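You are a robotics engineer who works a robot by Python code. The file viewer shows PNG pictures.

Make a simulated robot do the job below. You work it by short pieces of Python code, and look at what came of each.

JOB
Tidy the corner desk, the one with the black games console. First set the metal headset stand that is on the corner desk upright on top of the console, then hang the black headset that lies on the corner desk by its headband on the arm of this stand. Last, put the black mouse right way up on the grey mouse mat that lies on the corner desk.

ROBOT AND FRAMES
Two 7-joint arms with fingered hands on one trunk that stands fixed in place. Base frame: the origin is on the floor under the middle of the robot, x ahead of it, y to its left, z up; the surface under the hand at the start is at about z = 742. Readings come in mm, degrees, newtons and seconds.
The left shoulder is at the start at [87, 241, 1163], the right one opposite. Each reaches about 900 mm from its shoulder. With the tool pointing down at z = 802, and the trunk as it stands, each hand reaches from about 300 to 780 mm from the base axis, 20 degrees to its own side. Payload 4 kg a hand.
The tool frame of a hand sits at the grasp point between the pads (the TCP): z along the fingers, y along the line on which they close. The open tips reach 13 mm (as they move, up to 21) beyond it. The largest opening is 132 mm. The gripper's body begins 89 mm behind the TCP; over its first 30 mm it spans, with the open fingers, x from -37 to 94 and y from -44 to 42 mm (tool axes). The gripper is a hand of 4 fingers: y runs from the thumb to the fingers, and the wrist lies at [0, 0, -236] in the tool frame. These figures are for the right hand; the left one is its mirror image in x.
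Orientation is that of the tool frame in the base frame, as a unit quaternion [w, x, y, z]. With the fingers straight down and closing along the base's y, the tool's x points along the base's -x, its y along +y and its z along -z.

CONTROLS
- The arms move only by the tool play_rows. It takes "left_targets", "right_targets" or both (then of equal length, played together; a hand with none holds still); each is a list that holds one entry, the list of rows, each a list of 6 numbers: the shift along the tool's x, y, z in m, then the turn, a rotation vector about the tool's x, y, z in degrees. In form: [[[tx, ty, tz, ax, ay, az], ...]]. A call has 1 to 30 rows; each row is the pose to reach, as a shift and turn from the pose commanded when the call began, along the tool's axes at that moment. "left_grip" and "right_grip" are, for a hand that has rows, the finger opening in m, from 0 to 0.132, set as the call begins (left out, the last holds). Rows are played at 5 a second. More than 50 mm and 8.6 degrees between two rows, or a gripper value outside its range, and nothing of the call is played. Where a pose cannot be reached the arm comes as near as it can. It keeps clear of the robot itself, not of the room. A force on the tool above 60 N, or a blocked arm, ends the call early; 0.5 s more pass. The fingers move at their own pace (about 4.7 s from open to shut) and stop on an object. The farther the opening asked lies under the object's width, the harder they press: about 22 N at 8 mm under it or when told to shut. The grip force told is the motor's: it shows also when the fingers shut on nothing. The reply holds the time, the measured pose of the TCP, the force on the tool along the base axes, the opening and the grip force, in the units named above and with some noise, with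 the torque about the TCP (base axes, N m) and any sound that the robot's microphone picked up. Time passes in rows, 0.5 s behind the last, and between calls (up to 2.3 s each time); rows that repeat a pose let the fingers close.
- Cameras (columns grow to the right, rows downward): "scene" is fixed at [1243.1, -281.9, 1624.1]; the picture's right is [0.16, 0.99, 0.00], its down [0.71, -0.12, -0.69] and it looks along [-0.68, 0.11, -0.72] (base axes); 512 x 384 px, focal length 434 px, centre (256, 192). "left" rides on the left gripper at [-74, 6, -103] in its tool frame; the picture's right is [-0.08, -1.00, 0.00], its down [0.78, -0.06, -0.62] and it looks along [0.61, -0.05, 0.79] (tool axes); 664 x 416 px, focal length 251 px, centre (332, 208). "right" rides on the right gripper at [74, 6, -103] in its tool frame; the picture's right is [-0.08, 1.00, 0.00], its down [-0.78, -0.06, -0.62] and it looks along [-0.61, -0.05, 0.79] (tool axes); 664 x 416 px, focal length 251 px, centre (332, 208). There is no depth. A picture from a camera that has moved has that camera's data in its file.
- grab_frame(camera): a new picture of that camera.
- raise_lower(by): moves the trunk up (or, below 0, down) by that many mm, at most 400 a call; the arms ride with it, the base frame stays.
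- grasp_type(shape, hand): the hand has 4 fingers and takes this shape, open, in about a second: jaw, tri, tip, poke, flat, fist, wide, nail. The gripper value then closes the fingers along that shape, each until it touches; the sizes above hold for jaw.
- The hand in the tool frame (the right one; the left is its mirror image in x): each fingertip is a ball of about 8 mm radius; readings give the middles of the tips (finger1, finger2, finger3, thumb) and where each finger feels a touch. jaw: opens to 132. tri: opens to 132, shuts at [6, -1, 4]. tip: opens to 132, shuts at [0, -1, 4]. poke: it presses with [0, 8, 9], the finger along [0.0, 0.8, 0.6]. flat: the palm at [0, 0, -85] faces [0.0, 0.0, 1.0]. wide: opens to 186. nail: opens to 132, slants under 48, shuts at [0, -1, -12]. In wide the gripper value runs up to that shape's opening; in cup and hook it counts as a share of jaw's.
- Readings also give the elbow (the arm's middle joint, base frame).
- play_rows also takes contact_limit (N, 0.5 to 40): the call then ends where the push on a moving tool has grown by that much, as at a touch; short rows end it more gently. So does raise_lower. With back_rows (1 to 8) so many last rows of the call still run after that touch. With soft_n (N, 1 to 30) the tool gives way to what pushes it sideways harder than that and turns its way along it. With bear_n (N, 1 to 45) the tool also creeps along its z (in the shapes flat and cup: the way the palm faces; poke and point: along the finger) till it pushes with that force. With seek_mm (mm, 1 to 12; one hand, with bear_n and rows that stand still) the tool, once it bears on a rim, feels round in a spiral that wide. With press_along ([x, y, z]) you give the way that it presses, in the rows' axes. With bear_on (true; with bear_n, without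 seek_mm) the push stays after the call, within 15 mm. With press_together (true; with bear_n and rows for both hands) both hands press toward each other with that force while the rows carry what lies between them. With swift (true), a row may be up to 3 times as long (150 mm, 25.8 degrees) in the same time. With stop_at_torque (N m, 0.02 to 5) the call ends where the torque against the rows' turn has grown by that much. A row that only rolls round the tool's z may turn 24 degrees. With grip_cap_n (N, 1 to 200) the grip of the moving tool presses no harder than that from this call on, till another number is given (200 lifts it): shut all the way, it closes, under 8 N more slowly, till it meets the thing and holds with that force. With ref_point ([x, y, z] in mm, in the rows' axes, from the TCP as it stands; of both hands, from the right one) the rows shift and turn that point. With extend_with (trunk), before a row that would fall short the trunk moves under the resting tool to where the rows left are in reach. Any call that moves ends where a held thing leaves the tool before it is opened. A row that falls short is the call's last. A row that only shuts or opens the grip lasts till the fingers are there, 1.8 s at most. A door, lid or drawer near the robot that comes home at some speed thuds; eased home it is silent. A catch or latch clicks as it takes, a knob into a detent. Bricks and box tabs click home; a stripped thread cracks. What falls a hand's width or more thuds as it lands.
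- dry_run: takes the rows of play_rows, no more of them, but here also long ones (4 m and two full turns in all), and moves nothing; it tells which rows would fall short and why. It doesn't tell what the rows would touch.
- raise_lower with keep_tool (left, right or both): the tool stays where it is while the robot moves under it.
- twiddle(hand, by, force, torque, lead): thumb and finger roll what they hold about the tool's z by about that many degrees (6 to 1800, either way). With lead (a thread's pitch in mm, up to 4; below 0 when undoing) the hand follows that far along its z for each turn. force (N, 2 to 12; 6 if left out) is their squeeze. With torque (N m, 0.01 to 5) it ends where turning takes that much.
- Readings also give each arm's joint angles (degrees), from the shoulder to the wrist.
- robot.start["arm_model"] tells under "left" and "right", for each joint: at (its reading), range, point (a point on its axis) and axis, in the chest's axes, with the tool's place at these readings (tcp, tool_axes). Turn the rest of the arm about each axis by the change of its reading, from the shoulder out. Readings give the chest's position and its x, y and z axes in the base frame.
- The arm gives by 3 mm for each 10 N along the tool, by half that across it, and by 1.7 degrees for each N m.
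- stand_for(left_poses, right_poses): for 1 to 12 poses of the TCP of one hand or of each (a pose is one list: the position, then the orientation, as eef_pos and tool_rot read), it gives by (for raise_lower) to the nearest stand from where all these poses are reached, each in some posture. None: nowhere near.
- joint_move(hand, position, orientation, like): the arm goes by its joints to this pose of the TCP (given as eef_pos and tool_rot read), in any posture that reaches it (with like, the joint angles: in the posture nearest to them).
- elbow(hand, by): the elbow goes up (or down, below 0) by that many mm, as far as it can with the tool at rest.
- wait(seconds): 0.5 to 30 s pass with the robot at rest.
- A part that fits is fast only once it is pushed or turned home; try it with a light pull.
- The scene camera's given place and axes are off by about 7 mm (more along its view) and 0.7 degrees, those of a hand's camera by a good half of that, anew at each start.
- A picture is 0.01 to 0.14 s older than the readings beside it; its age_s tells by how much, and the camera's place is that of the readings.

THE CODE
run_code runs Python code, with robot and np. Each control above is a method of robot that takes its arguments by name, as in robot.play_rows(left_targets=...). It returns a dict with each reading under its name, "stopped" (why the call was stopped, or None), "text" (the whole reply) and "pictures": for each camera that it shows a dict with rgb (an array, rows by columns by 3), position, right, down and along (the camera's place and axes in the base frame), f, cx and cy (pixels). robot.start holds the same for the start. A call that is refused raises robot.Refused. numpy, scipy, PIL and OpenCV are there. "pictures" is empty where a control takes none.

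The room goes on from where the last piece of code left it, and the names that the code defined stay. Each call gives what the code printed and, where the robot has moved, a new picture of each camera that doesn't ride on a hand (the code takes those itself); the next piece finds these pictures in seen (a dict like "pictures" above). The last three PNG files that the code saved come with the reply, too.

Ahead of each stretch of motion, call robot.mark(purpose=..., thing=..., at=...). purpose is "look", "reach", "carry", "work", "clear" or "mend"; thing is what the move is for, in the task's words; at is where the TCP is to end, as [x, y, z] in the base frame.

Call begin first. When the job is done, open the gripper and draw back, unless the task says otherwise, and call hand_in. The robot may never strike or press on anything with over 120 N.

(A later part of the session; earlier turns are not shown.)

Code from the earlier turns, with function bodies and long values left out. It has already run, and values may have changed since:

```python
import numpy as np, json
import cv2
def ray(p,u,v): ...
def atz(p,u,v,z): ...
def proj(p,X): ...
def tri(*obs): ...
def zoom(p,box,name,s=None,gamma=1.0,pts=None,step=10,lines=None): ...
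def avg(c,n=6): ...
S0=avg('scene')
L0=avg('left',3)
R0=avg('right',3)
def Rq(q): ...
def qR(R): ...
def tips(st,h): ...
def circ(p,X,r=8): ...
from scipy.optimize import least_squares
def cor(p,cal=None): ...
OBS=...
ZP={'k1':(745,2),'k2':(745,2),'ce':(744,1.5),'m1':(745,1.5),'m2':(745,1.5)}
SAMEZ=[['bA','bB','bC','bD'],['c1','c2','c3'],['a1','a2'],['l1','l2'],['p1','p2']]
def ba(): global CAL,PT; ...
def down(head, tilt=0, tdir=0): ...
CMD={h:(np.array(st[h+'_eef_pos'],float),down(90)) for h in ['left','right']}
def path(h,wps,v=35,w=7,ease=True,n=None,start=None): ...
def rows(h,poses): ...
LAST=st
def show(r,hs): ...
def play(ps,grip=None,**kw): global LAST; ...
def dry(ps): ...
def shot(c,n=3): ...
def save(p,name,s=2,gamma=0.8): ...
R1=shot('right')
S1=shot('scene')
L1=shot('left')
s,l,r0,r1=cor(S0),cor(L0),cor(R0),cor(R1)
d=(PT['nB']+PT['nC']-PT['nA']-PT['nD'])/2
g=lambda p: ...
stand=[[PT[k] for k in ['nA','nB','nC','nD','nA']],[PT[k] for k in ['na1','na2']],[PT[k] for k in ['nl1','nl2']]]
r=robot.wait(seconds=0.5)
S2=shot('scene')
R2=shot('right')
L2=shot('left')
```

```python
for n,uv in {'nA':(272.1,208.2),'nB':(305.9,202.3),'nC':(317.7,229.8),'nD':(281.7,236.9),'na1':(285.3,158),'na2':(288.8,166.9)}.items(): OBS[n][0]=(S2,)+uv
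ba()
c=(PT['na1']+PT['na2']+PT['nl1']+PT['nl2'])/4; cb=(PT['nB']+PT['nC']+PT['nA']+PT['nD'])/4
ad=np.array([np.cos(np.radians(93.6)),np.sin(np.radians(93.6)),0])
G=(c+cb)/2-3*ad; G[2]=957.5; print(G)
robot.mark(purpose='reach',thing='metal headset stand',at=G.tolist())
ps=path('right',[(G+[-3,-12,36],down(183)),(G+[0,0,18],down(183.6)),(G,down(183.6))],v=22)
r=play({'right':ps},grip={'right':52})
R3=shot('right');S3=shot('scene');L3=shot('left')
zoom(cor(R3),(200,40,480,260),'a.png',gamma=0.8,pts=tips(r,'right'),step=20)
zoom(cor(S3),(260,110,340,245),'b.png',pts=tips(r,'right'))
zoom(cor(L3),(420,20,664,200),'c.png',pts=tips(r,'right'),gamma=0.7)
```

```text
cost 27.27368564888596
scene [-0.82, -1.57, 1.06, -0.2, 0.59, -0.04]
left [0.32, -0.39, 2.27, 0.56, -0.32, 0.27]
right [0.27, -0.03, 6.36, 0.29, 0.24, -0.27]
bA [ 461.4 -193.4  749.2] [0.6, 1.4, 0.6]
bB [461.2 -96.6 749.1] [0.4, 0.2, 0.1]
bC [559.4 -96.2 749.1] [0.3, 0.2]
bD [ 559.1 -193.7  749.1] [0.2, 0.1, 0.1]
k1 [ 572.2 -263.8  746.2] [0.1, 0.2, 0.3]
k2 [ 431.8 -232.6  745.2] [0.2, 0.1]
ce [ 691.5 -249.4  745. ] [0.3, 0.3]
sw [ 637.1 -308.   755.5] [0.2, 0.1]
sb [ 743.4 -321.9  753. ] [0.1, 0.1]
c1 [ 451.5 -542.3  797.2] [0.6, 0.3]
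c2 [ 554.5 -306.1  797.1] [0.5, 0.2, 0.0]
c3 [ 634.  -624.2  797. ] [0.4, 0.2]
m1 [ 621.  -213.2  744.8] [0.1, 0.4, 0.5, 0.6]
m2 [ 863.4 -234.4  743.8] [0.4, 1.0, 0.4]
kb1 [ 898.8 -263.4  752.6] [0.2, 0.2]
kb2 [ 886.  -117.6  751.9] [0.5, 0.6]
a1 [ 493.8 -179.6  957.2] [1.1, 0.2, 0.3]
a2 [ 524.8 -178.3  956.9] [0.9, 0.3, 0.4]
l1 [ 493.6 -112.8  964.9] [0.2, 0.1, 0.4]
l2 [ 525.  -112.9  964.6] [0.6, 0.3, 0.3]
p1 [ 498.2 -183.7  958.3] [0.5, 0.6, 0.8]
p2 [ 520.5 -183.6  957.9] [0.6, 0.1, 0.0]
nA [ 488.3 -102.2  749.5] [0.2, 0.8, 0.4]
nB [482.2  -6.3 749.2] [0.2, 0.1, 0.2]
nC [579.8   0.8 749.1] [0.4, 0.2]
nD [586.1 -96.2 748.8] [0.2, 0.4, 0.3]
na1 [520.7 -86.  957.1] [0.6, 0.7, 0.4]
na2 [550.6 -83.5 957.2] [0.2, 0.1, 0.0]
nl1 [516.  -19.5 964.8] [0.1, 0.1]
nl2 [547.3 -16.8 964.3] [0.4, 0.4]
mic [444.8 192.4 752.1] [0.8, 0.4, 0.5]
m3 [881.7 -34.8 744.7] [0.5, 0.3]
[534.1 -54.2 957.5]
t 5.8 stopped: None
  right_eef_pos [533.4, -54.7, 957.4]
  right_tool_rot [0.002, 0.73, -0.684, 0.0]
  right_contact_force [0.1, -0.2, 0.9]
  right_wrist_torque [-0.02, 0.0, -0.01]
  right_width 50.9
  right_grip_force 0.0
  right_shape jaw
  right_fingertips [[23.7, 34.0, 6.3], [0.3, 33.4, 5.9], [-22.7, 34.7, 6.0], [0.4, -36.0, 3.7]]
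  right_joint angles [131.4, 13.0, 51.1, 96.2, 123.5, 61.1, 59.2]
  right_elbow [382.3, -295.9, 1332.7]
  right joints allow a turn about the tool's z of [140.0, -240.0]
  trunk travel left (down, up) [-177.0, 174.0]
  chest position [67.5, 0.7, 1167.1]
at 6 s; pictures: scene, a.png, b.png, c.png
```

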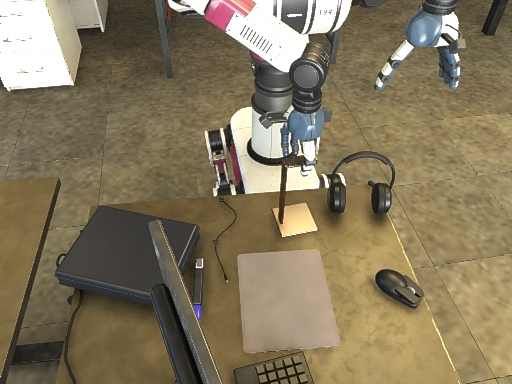

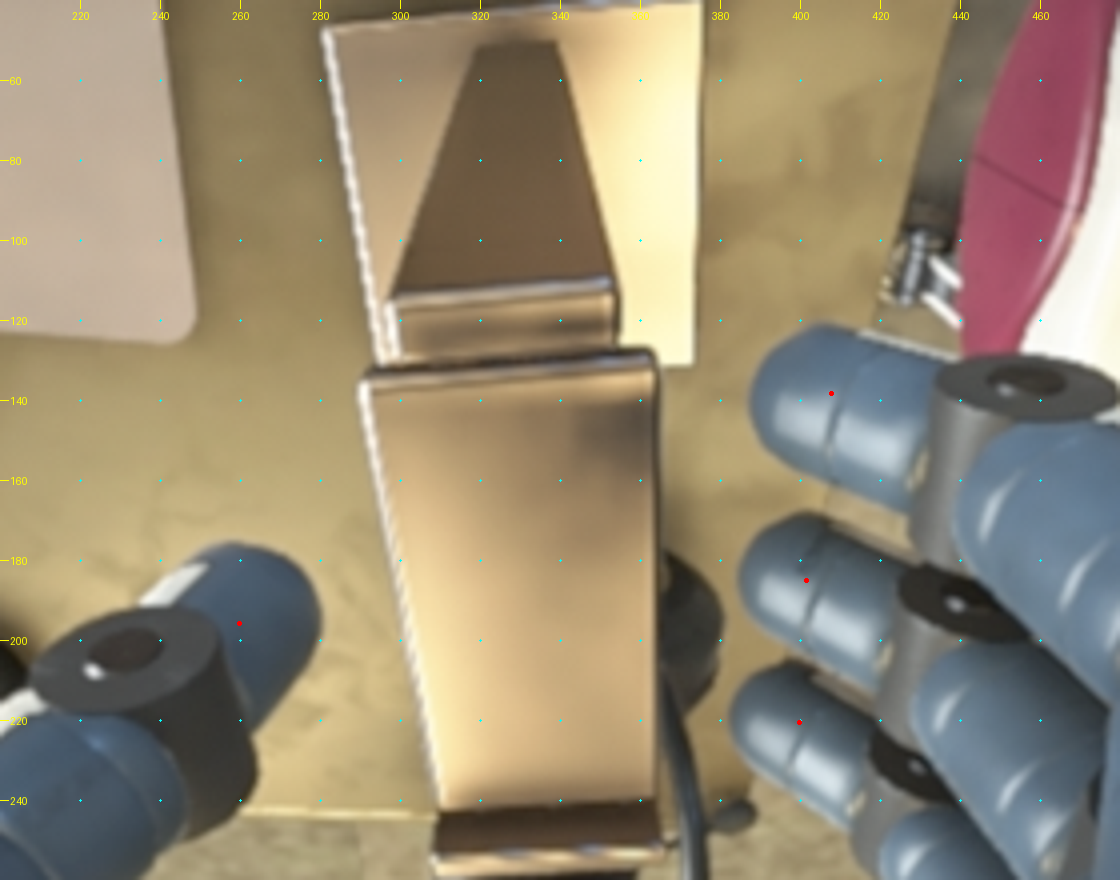

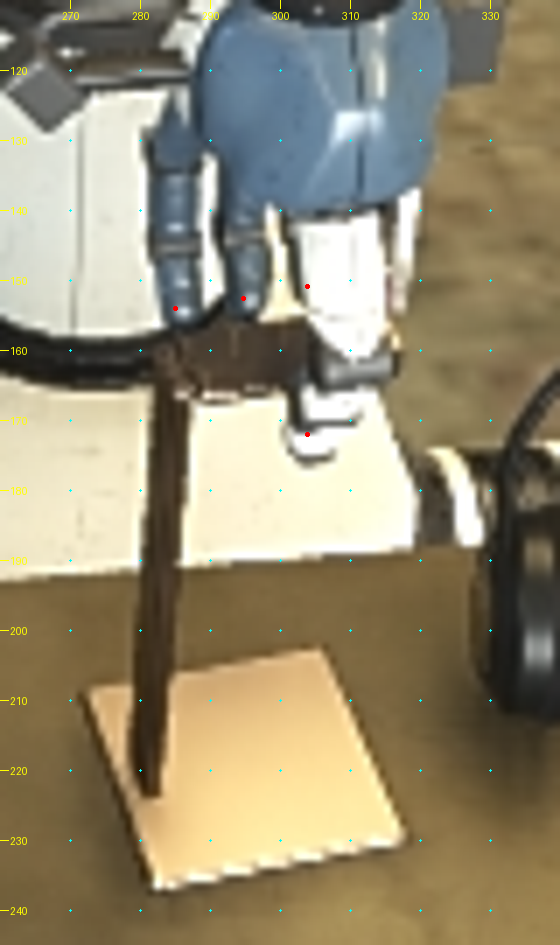

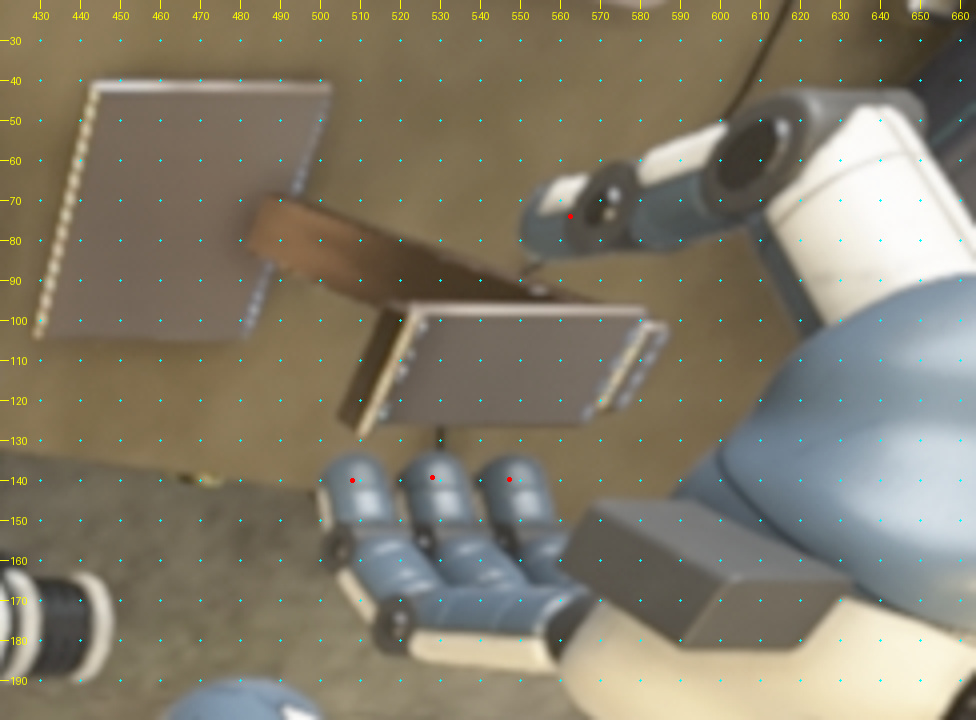

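```python
r3,l3,s3=cor(R3),cor(L3),cor(S3)
print(tri((r3,363,128.5),(l3,566,126),(cor(R1),322.5,230.5)))
print(tri((r3,291,134),(l3,582,97),(cor(R1),285.3,235)))
print(tri((r3,364,253),(l3,510.5,127.7),(cor(R1),334.3,289.7)))
print(tri((r3,309,256),(l3,523,96.7),(cor(R1),301,292)))
print(tips(LAST,'right'))
zoom(L3,(495,85,595,150),'c.png',gamma=0.7,step=5)
```

```text
(array([520.8, -86.7, 957.2]), array([0.7, 0.8, 0.4]))
(array([550.4, -84.3, 957. ]), array([0.8, 0.3, 0.8]))
(array([516.2, -20.5, 963.9]), array([1.6, 0.5, 1.3]))
(array([547.1, -17.7, 963.1]), array([1.3, 0.5, 1.3]))
[[501.  -80.6 951.3]
 [500.1 -57.2 951.6]
 [497.3 -34.3 951.4]
 [569.3 -52.8 953.6]]
at 6 s; pictures: c.png
```

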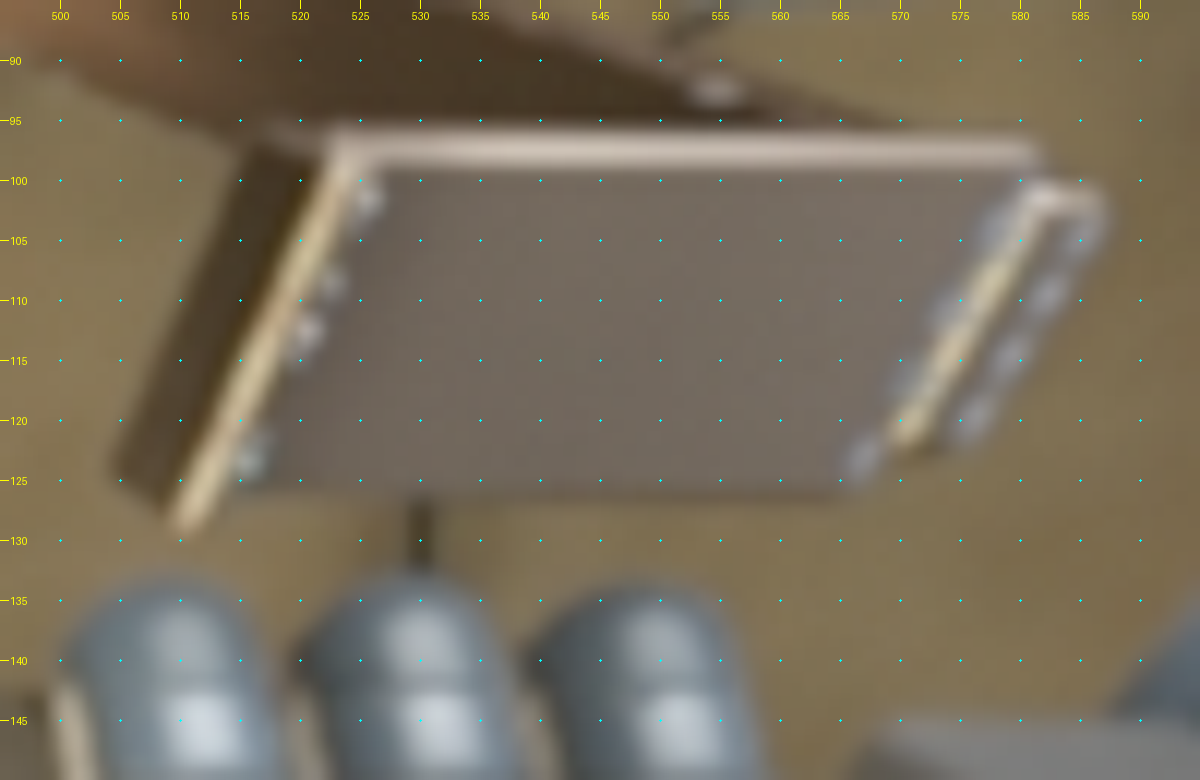

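```python
r=play({'right':[CMD['right']]*5},grip={'right':20})
R4=shot('right');L4=shot('left')
zoom(cor(R4),(200,20,480,270),'a.png',gamma=0.8,step=20,s=3)
zoom(cor(L4),(420,20,664,200),'c.png',gamma=0.7,s=3)
```

```text
t 7.6 stopped: None
  right_eef_pos [533.4, -54.9, 957.3]
  right_tool_rot [0.003, 0.73, -0.684, 0.0]
  right_contact_force [-0.4, 0.0, 0.0]
  right_mean force [-0.63, -0.08, -0.07]
  right_wrist_torque [0.0, 0.03, 0.0]
  right_width 29.3
  right_grip_force 22.1
  right_shape jaw
  right_fingertips [[23.0, 21.5, 5.5], [-0.4, 21.2, 5.0], [-23.2, 21.2, 5.1], [0.3, -22.1, 2.9]]
  right_touch [[23.8, 15.0, 4.7], [0.4, 15.8, 4.8], [-22.7, 16.2, 5.0], [-0.6, -15.9, 3.2]]
  right_joint angles [131.3, 13.0, 51.1, 96.2, 123.5, 61.1, 59.2]
  right_elbow [383.5, -296.2, 1330.1]
  right joints allow a turn about the tool's z of [140.0, -240.0]
  trunk travel left (down, up) [-177.0, 174.0]
  chest position [67.4, 0.6, 1167.1]
at 8 s; pictures: scene, a.png, c.png
```

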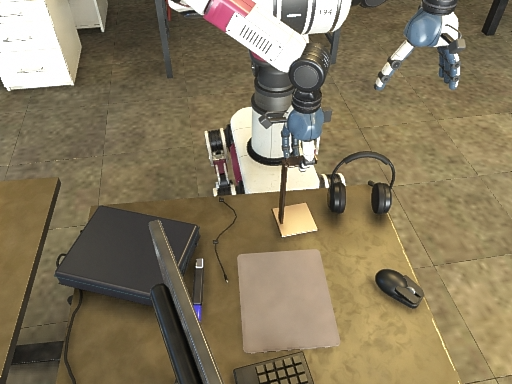

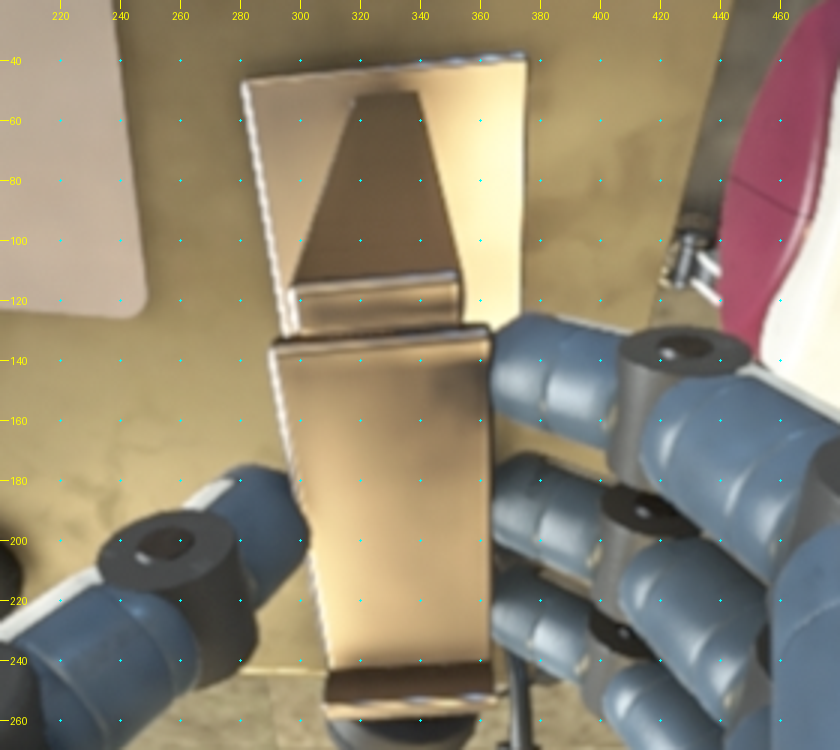

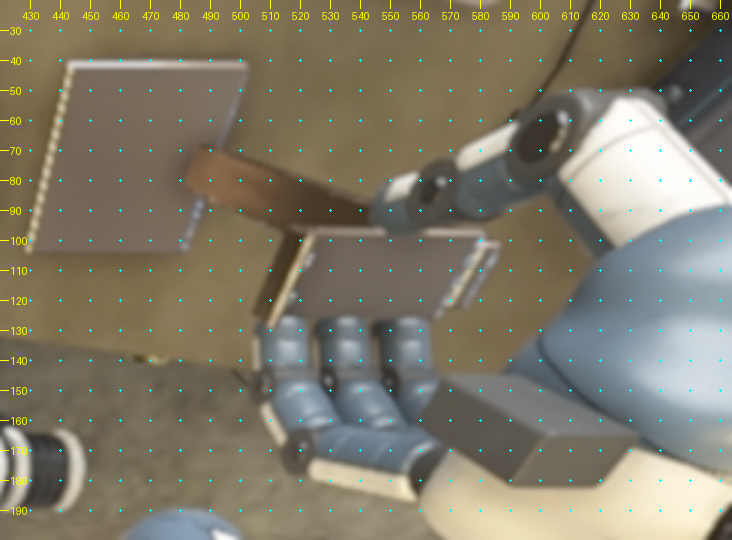

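```python
PL=np.array([582,-459,957.5+55.2])
robot.mark(purpose='carry',thing='metal headset stand',at=PL.tolist())
ps=path('right',[(G+[0,-2,25],down(183.6)),([540,-130,1045],down(179))],v=18)
r=play({'right':ps})
R5=shot('right');S5=shot('scene')
zoom(cor(R5),(200,20,480,270),'a.png',gamma=0.8,step=20,s=3)
```

```text
t 9.9 stopped: None
  right_eef_pos [539.3, -129.2, 1045.3]
  right_tool_rot [-0.001, -0.7, 0.714, -0.001]
  right_contact_force [0.6, -0.7, -3.9]
  right_wrist_torque [0.04, -0.03, 0.03]
  right_width 29.2
  right_grip_force 22.3
  right_shape jaw
  right_fingertips [[23.0, 21.5, 5.5], [-0.4, 21.2, 5.0], [-23.2, 21.2, 5.1], [0.3, -22.1, 2.9]]
  right_touch [[23.2, 16.5, 5.4], [-0.1, 16.1, 5.2], [-22.9, 16.2, 5.7], [0.2, -15.7, 3.1]]
  right_joint angles [140.5, 24.2, 51.7, 97.4, 127.4, 71.5, 54.7]
  right_elbow [339.3, -359.9, 1364.8]
  right joints allow a turn about the tool's z of [140.0, -240.0]
  trunk travel left (down, up) [-177.0, 174.0]
  chest position [67.6, 0.7, 1167.1]
at 10 s; pictures: scene, a.png
```

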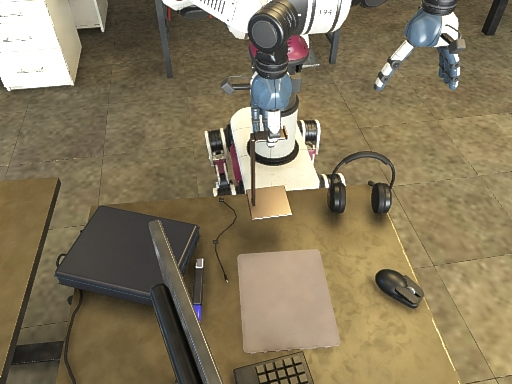

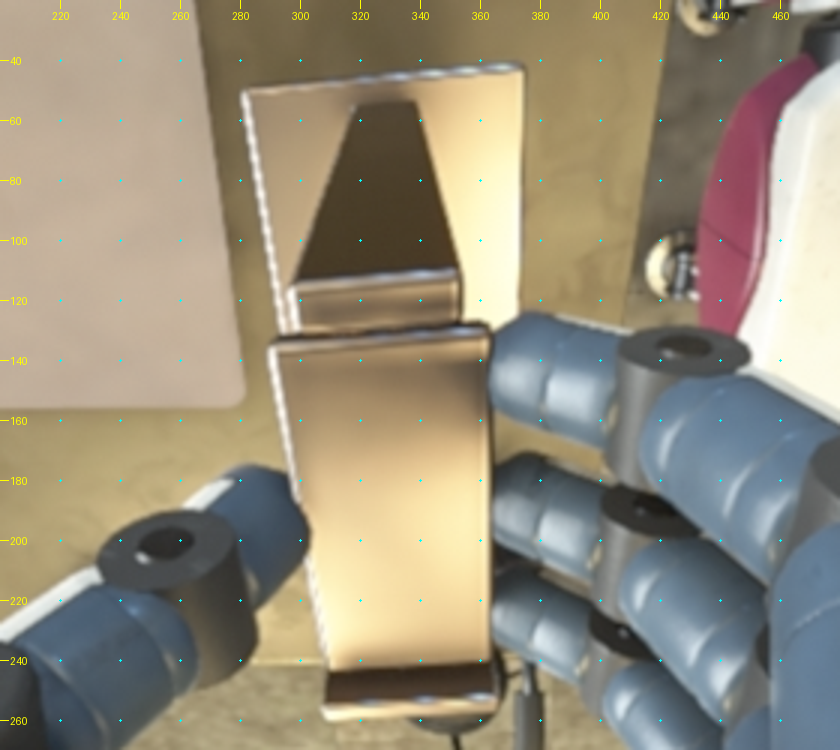

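```python
ps=path('right',[([577,-425,1044],down(159)),(PL+[0,0,12],down(156.6))],v=28)
r=play({'right':ps})
S6=shot('scene');R6=shot('right')
cons=[[PT['c1'],PT['c2'],np.array([739.9,-385.8,797.2]),PT['c3'],PT['c1']]]
zoom(cor(S6),(40,120,240,320),'b.png',gamma=0.7,lines=cons,step=20,s=4)
save(R6,'a.png')
```

```text
t 13.5 stopped: None
  right_eef_pos [583.3, -458.6, 1024.1]
  right_tool_rot [0.0, -0.551, 0.834, 0.001]
  right_contact_force [1.6, -0.9, -3.9]
  right_wrist_torque [0.01, -0.02, 0.01]
  right_width 28.9
  right_grip_force 22.2
  right_shape jaw
  right_fingertips [[23.0, 21.5, 5.5], [-0.4, 21.2, 5.0], [-23.2, 21.2, 5.1], [0.3, -22.1, 2.9]]
  right_touch [[22.8, 16.0, 5.5], [0.3, 15.1, 4.7], [-23.2, 15.6, 5.2], [-0.5, -16.2, 2.4]]
  right_joint angles [141.6, 51.4, 36.5, 78.4, 118.8, 80.0, 35.1]
  right_elbow [272.3, -498.1, 1304.8]
  right joints allow a turn about the tool's z of [160.0, -210.0]
  trunk travel left (down, up) [-177.0, 174.0]
  chest position [67.8, 0.3, 1167.1]
at 13 s; pictures: scene, b.png, a.png
```

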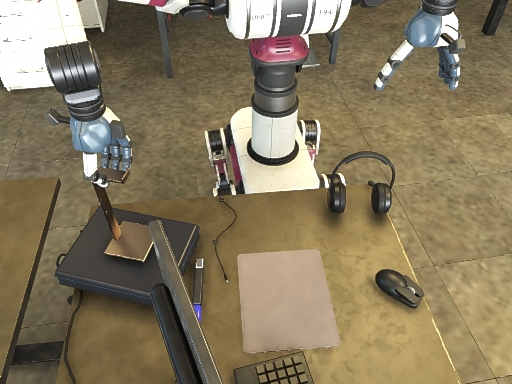

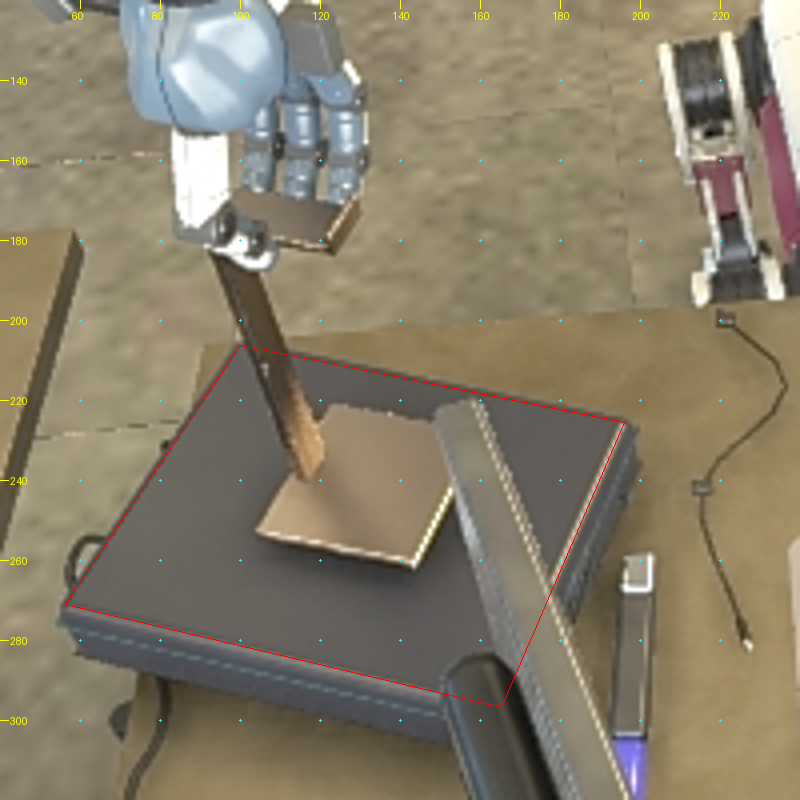

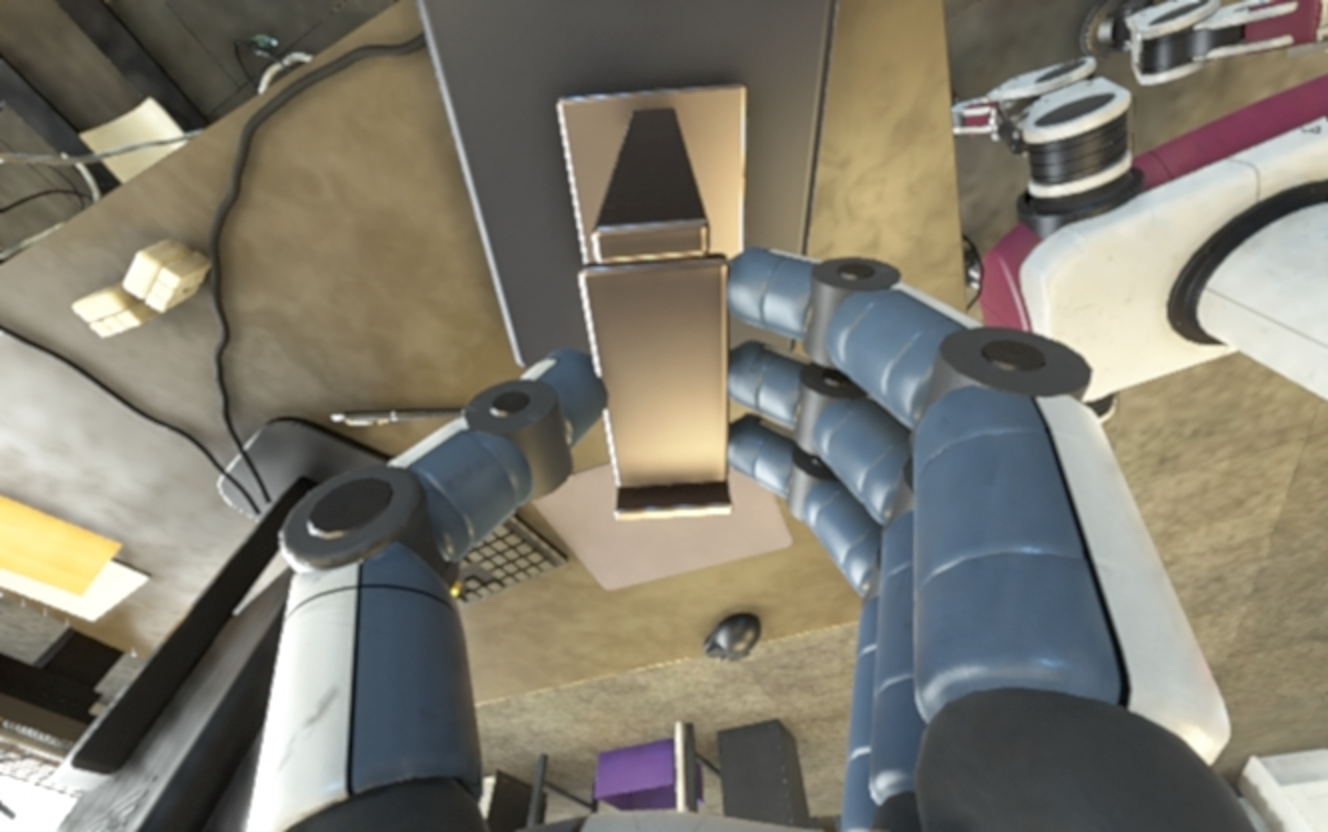

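```python
ps=[(PL+[0,0,z],down(156.6)) for z in (9,6,3.5,1.5,0,-1.5,-3,-4.5)]
r=play({'right':ps},contact_limit=4.5)
R7=shot('right')
zoom(cor(R7),(200,20,480,270),'a.png',gamma=0.8,step=20,s=3)
```

```text
t 15.2 stopped: stopped in row 6 (right hand): the force on the tool changed by as much as was asked; the commanded pose now lies on the row's line, as far along as the tool got
  right_eef_pos [582.3, -457.8, 1016.6]
  right_tool_rot [0.0, -0.551, 0.834, 0.001]
  right_contact_force [0.7, -0.3, -2.7]
  right_wrist_torque [0.0, -0.04, 0.02]
  right_width 29.2
  right_grip_force 22.2
  right_shape jaw
  right_fingertips [[22.9, 20.9, 4.8], [0.0, 20.6, 5.6], [-22.7, 21.2, 5.3], [0.2, -22.5, 3.3]]
  right_touch [[23.0, 16.0, 5.5], [0.4, 15.8, 4.5], [-23.7, 16.2, 5.2], [-0.6, -15.8, 2.9]]
  right_joint angles [141.0, 51.7, 36.3, 78.9, 118.4, 79.0, 35.4]
  right_elbow [271.4, -497.7, 1299.0]
  right joints allow a turn about the tool's z of [160.0, -210.0]
  trunk travel left (down, up) [-177.0, 174.0]
  chest position [67.6, 0.5, 1167.0]
  stopped in row 6 (right hand) the force on the tool changed by as much as was asked; the commanded pose now lies on the row's line, as far along as the tool got
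at 15 s; pictures: scene, a.png
```

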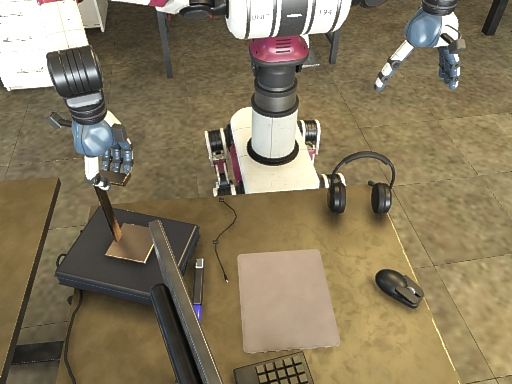

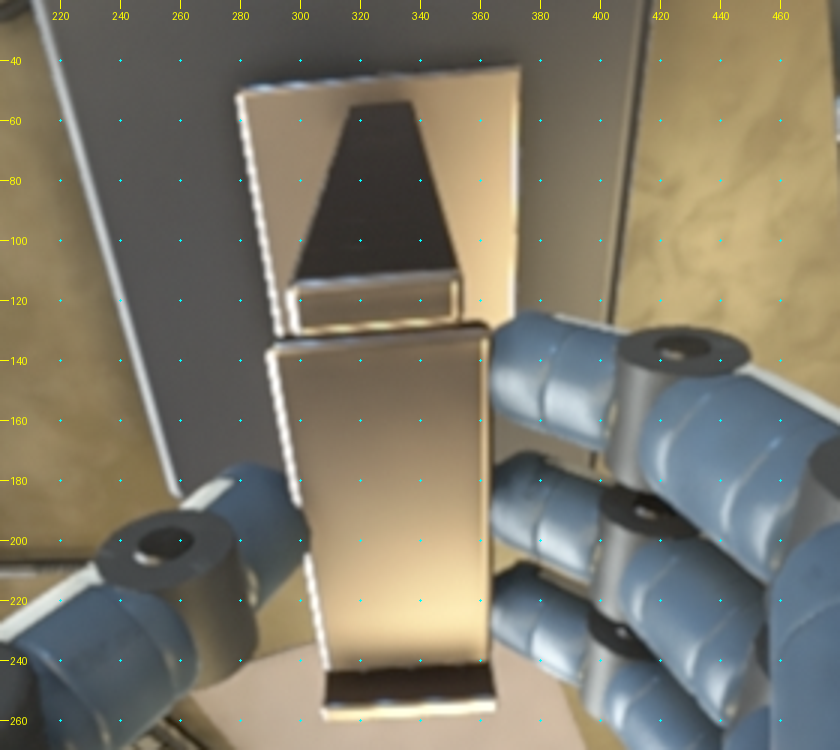

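```python
CMD['right']=(np.array([582,-459,1016.6]),down(156.6))
r=play({'right':[(np.array([582,-459,z]),down(156.6)) for z in (1014.3,1012.6)]})
```

```text
t 16.1 stopped: None
  right_eef_pos [582.9, -457.6, 1015.5]
  right_tool_rot [0.001, -0.551, 0.834, -0.001]
  right_contact_force [2.0, 1.4, 4.2]
  right_wrist_torque [0.04, 0.03, 0.01]
  right_width 29.3
  right_grip_force 22.6
  right_shape jaw
  right_fingertips [[22.9, 20.9, 4.8], [0.0, 20.6, 5.6], [-22.7, 21.2, 5.3], [0.2, -22.5, 3.3]]
  right_touch [[23.0, 16.7, 4.5], [-0.4, 15.9, 4.4], [-23.0, 16.4, 4.5], [-0.4, -16.6, 2.2]]
  right_joint angles [140.8, 51.7, 36.3, 79.0, 118.4, 78.7, 35.4]
  right_elbow [272.7, -501.5, 1298.7]
  right joints allow a turn about the tool's z of [160.0, -210.0]
  trunk travel left (down, up) [-177.0, 174.0]
  chest position [67.2, 0.9, 1167.2]
at 16 s; pictures: scene
```

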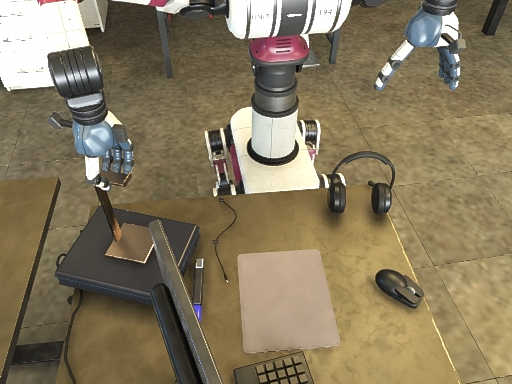

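```python
robot.mark(purpose='clear',thing='metal headset stand',at=[582,-459,1062])
ps=[(np.array([582,-459,z]),down(156.6)) for z in (1014,1015,1015.5,1016,1019,1028,1042,1055,1062)]
r=play({'right':ps},grip={'right':56})
S8=shot('scene');R8=shot('right');L8=shot('left')
zoom(cor(S8),(60,120,200,280),'b.png',gamma=0.7,step=10,s=6)
zoom(cor(R8),(220,20,460,340),'a.png',gamma=0.8,step=20,s=3)
zoom(cor(S8),(320,140,405,225),'c.png',gamma=0.6,step=5)
```

```text
t 18.2 stopped: None
  right_eef_pos [583.9, -457.8, 1061.3]
  right_tool_rot [0.0, -0.551, 0.834, 0.0]
  right_contact_force [-0.4, 0.1, -0.2]
  right_wrist_torque [0.0, -0.01, 0.03]
  right_width 56.3
  right_grip_force 0.0
  right_shape jaw
  right_fingertips [[23.5, 34.5, 5.2], [-0.1, 34.3, 5.1], [-22.6, 35.0, 5.0], [-0.1, -37.3, 3.3]]
  right_joint angles [144.2, 50.2, 37.4, 76.0, 120.1, 84.3, 34.2]
  right_elbow [269.1, -494.7, 1314.8]
  right joints allow a turn about the tool's z of [160.0, -210.0]
  trunk travel left (down, up) [-177.0, 174.0]
  chest position [67.5, 0.6, 1167.1]
at 18 s; pictures: scene, b.png, a.png, c.png
```

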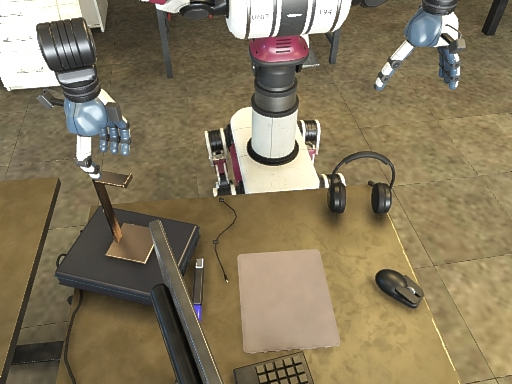

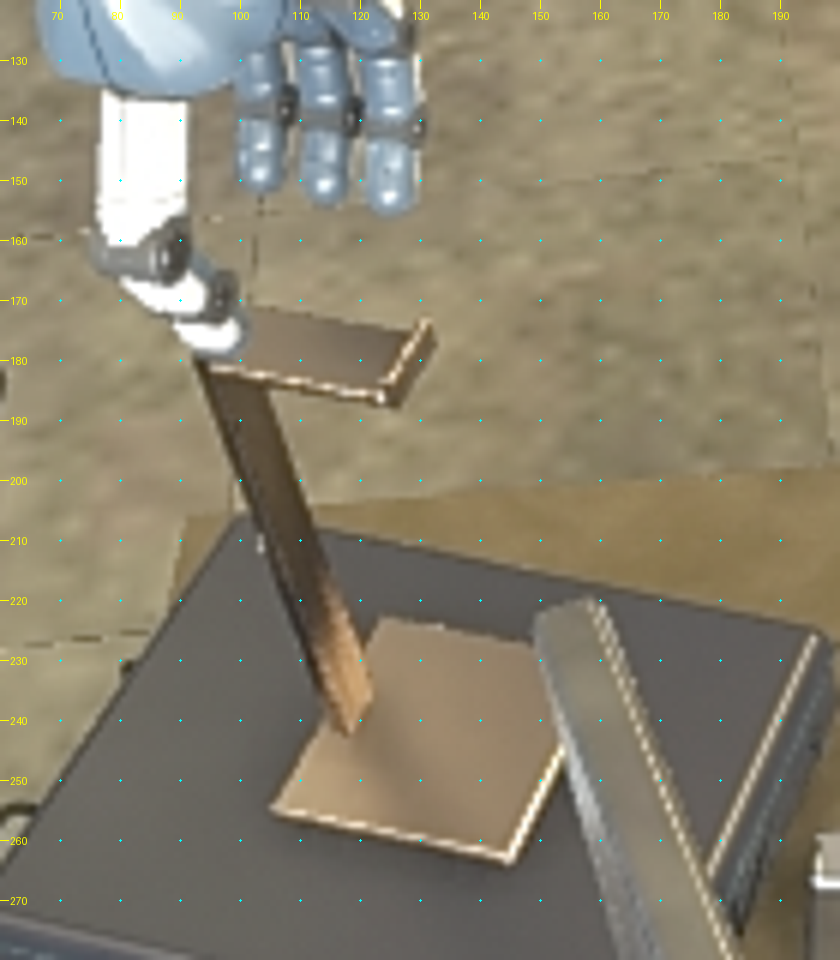

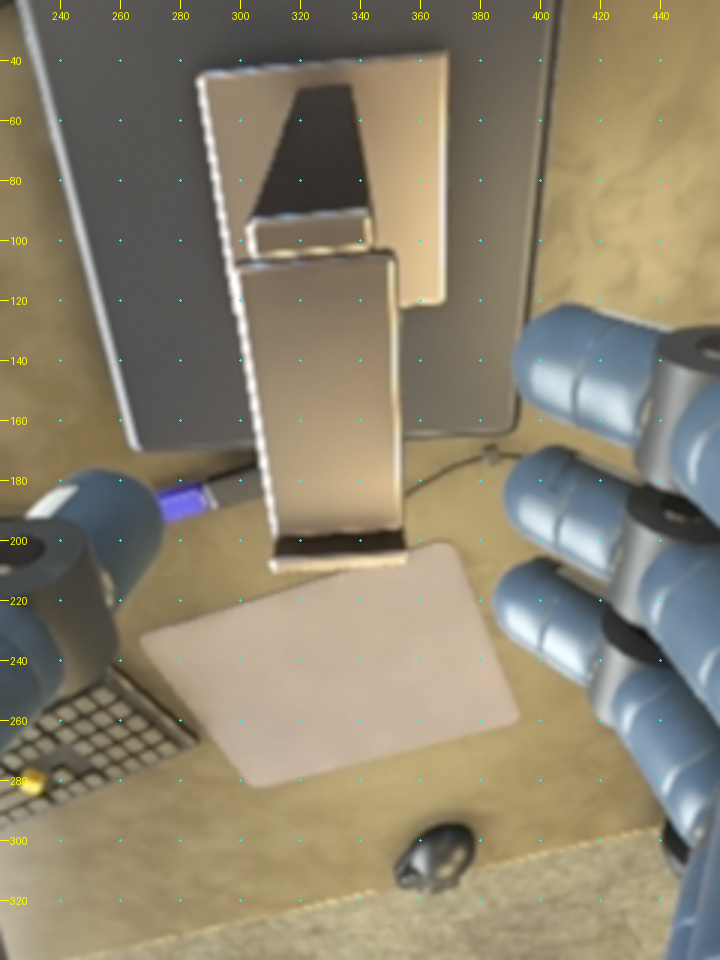

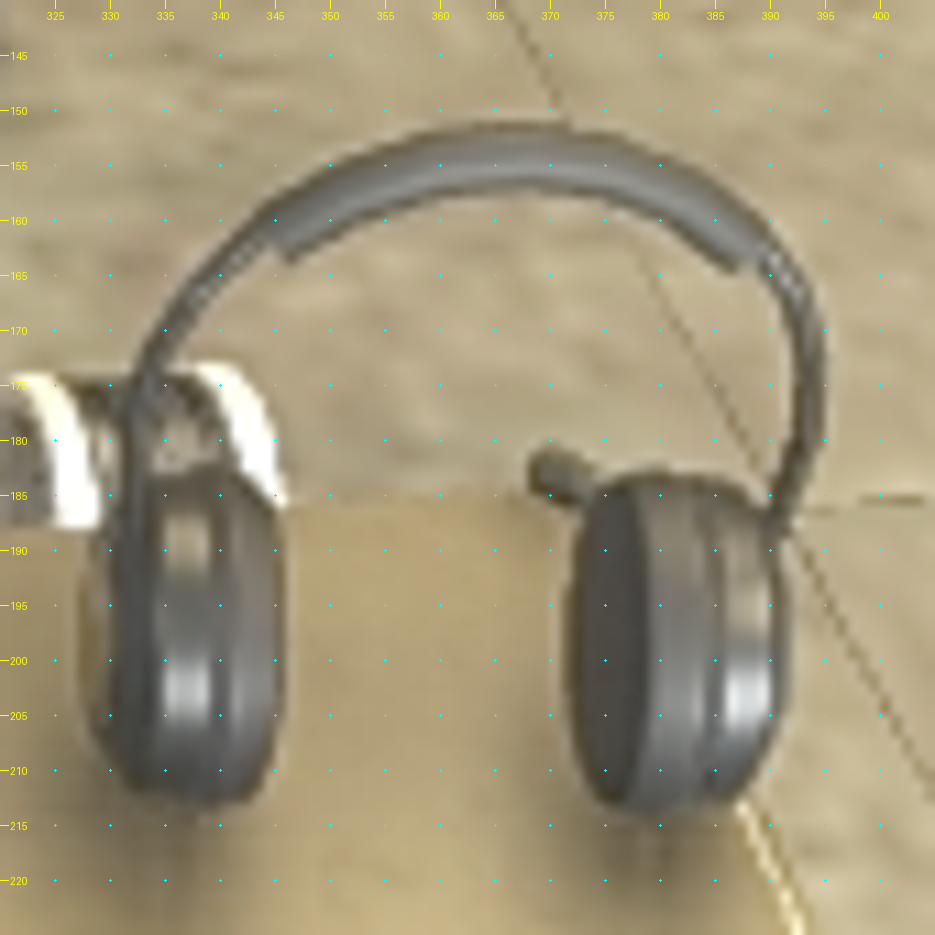

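```python
s8,r8=cor(S8),cor(R8)
print('lip',tri((s8,131,173.3),(r8,355,207)),tri((s8,123.5,184),(r8,310.5,209)))
print('base',tri((s8,123.3,222.8),(r8,369,37)),tri((s8,105,254.5),(r8,286,44.5)))
print('arm root',atz(r8,351,104,1015),atz(r8,298.5,107.5,1015),'lip',atz(r8,355,207,1022.5),atz(r8,310.5,209,1022.5))
def arc(x,t):
    a=x[:3];yaw,lean,Rr=np.radians(x[3]),np.radians(x[4]),x[5]
    e=np.array([np.cos(yaw),np.sin(yaw),0]);n=np.array([np.sin(yaw),-np.cos(yaw),0]);u=np.array([0,0,1])*np.cos(lean)-n*np.sin(lean)
    return a+Rr*np.outer(np.sin(t),e)-Rr*np.outer(1-np.cos(t),u)
def fitarc(data,x0):
    t=np.linspace(-1.1,1.1,2000)
    def f(x):
        A=arc(x,t);r=[]
        for p,uv in data:
            q=proj(p,A)
            for w in uv:
                i=np.argmin(((q[:-1]-w)**2).sum(1));d=q[i+1]-q[i];d/=np.linalg.norm(d);e=w-q[i];r.append(d[0]*e[1]-d[1]*e[0])
        return np.array(r)
    s=least_squares(f,x0,diff_step=1e-4);print(s.x,np.round(s.fun,1));return s.x
BD=[(cor(S0),np.array([(345.5,161),(350,158.2),(355,156),(360,154.8),(365,154.2),(370,154.4),(375,155.3),(380,157.3),(385,160.3),(388,162.3)])),
(cor(L0),np.array([(329.5,98),(340,104.5),(350,109.8),(360,114),(370,117.8),(380,120.3),(390,121.7),(400,121.7),(409,120)])),
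(cor(R1),np.array([(354,288),(354.5,300),(353.5,315),(351,325)]))]
BX=fitarc(BD,[503,127,918,80,8,80])
LP=[([600,330,1100],down(110)),([630,400,1070],down(125))]
dry({'left':LP+[LP[-1]]*5,'right':[([560,-250,1055],down(160)),([510,60,990],down(168)),([503,127,925],down(170)),([503,127,1000],down(175)),([560,-200,1060],down(230)),([610,-390,1060],down(246.6)),([583,-456,1030],down(246.6))]})
```

```text
lip (array([ 585.9, -417.6, 1022.1]), array([0.1, 0.1])) (array([ 614.1, -430.8, 1022.4]), array([0.3, 0.3]))
base (array([ 522.9, -480. ,  804.8]), array([0.3, 0.3])) (array([ 613. , -517.7,  806.2]), array([0.3, 0.3]))
arm root [ 560.3 -479.3 1015. ] [ 587.1 -491.  1015. ] lip [ 585.8 -418.  1022.5] [ 614.  -430.6 1022.5]
[502.3 128.6 922.1  77.7   8.9  73.6] [ 0.  -0.1 -0.2 -0.1 -0.1 -0.   0.   0.3  0.3 -0.2 -0.4  0.2  0.3  0.4
  0.1  0.2  0.4  0.5 -0.1  0.2 -0.4 -0.9 -0.9]
every row is in reach
left fingertips at the last pose, as now bent (base frame): [[607.0, 475.0, 1063.0], [588.0, 462.0, 1063.0], [569.0, 448.0, 1063.0], [674.0, 339.0, 1064.0]]
right fingertips at the last pose, as now bent (base frame): [[591.0, -496.0, 1024.0], [569.0, -487.0, 1024.0], [548.0, -478.0, 1024.0], [598.0, -420.0, 1026.0]]
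at 18 s; pictures: scene
```

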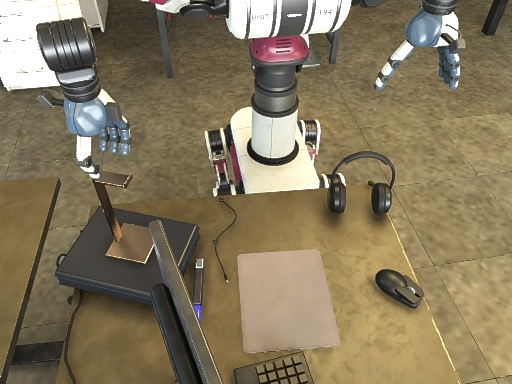

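```python
RH=down(167.7,8.9,-12.3); zt=RH.apply([0,0,1])
GH=BX[:3]-3.5*zt
print(GH)
robot.mark(purpose='reach',thing='black headset',at=GH.tolist())
pr=path('right',[([565,-300,1060],down(160,2,-12)),([508,50,1000],down(166,8,-12)),(GH-40*zt,RH)],v=36)
pl=path('left',[([590,320,1110],down(110)),([630,400,1070],down(125))],n=14)
pl+= [pl[-1]]*(len(pr)-len(pl))
r=play({'right':pr,'left':pl},grip={'right':48})
S9=shot('scene');R9=shot('right');L9=shot('left')
A=[arc(BX,np.linspace(-.85,.85,30))]
zoom(cor(R9),(200,0,460,340),'a.png',gamma=0.7,step=20,s=3,lines=A,pts=[BX[:3]])
zoom(cor(L9),(0,0,664,416),'b.png',gamma=0.7,step=50,s=2,lines=A)
zoom(cor(S9),(310,100,415,225),'c.png',gamma=0.6,step=10,s=6,lines=A)
```

```text
[501.8 128.7 925.5]
t 22.5 stopped: None
  right_eef_pos [495.2, 131.5, 964.0]
  right_tool_rot [0.048, -0.626, 0.776, -0.061]
  right_contact_force [-0.3, -0.3, -0.3]
  right_wrist_torque [0.04, 0.01, -0.01]
  right_width 47.5
  right_grip_force 0.1
  right_shape jaw
  right_fingertips [[23.1, 32.4, 5.0], [-0.3, 32.2, 4.3], [-23.3, 30.8, 4.7], [0.0, -32.6, 3.8]]
  right_joint angles [133.1, -14.5, 57.3, 83.1, 125.0, 60.4, 92.0]
  right_elbow [365.1, -130.4, 1334.5]
  right joints allow a turn about the tool's z of [0.0, -270.0]
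  left_eef_pos [630.3, 401.5, 1068.0]
  left_tool_rot [0.002, -0.299, 0.954, 0.0]
  left_contact_force [0.5, -0.1, -0.9]
  left_wrist_torque [0.01, 0.02, 0.04]
  left_width 131.5
  left_grip_force 0.0
  left_shape jaw
  left_fingertips [[-23.2, 74.5, 4.7], [0.0, 74.6, 4.7], [22.5, 74.4, 4.4], [0.9, -76.2, 4.5]]
  left_joint angles [144.5, 7.0, -18.9, 67.1, 8.7, -69.2, 103.2]
  left_elbow [343.8, 295.0, 1389.7]
  left joints allow a turn about the tool's z of [310.0, -90.0]
  trunk travel left (down, up) [-177.0, 174.0]
  chest position [67.5, 0.4, 1167.1]
at 23 s; pictures: scene, a.png, b.png, c.png
```

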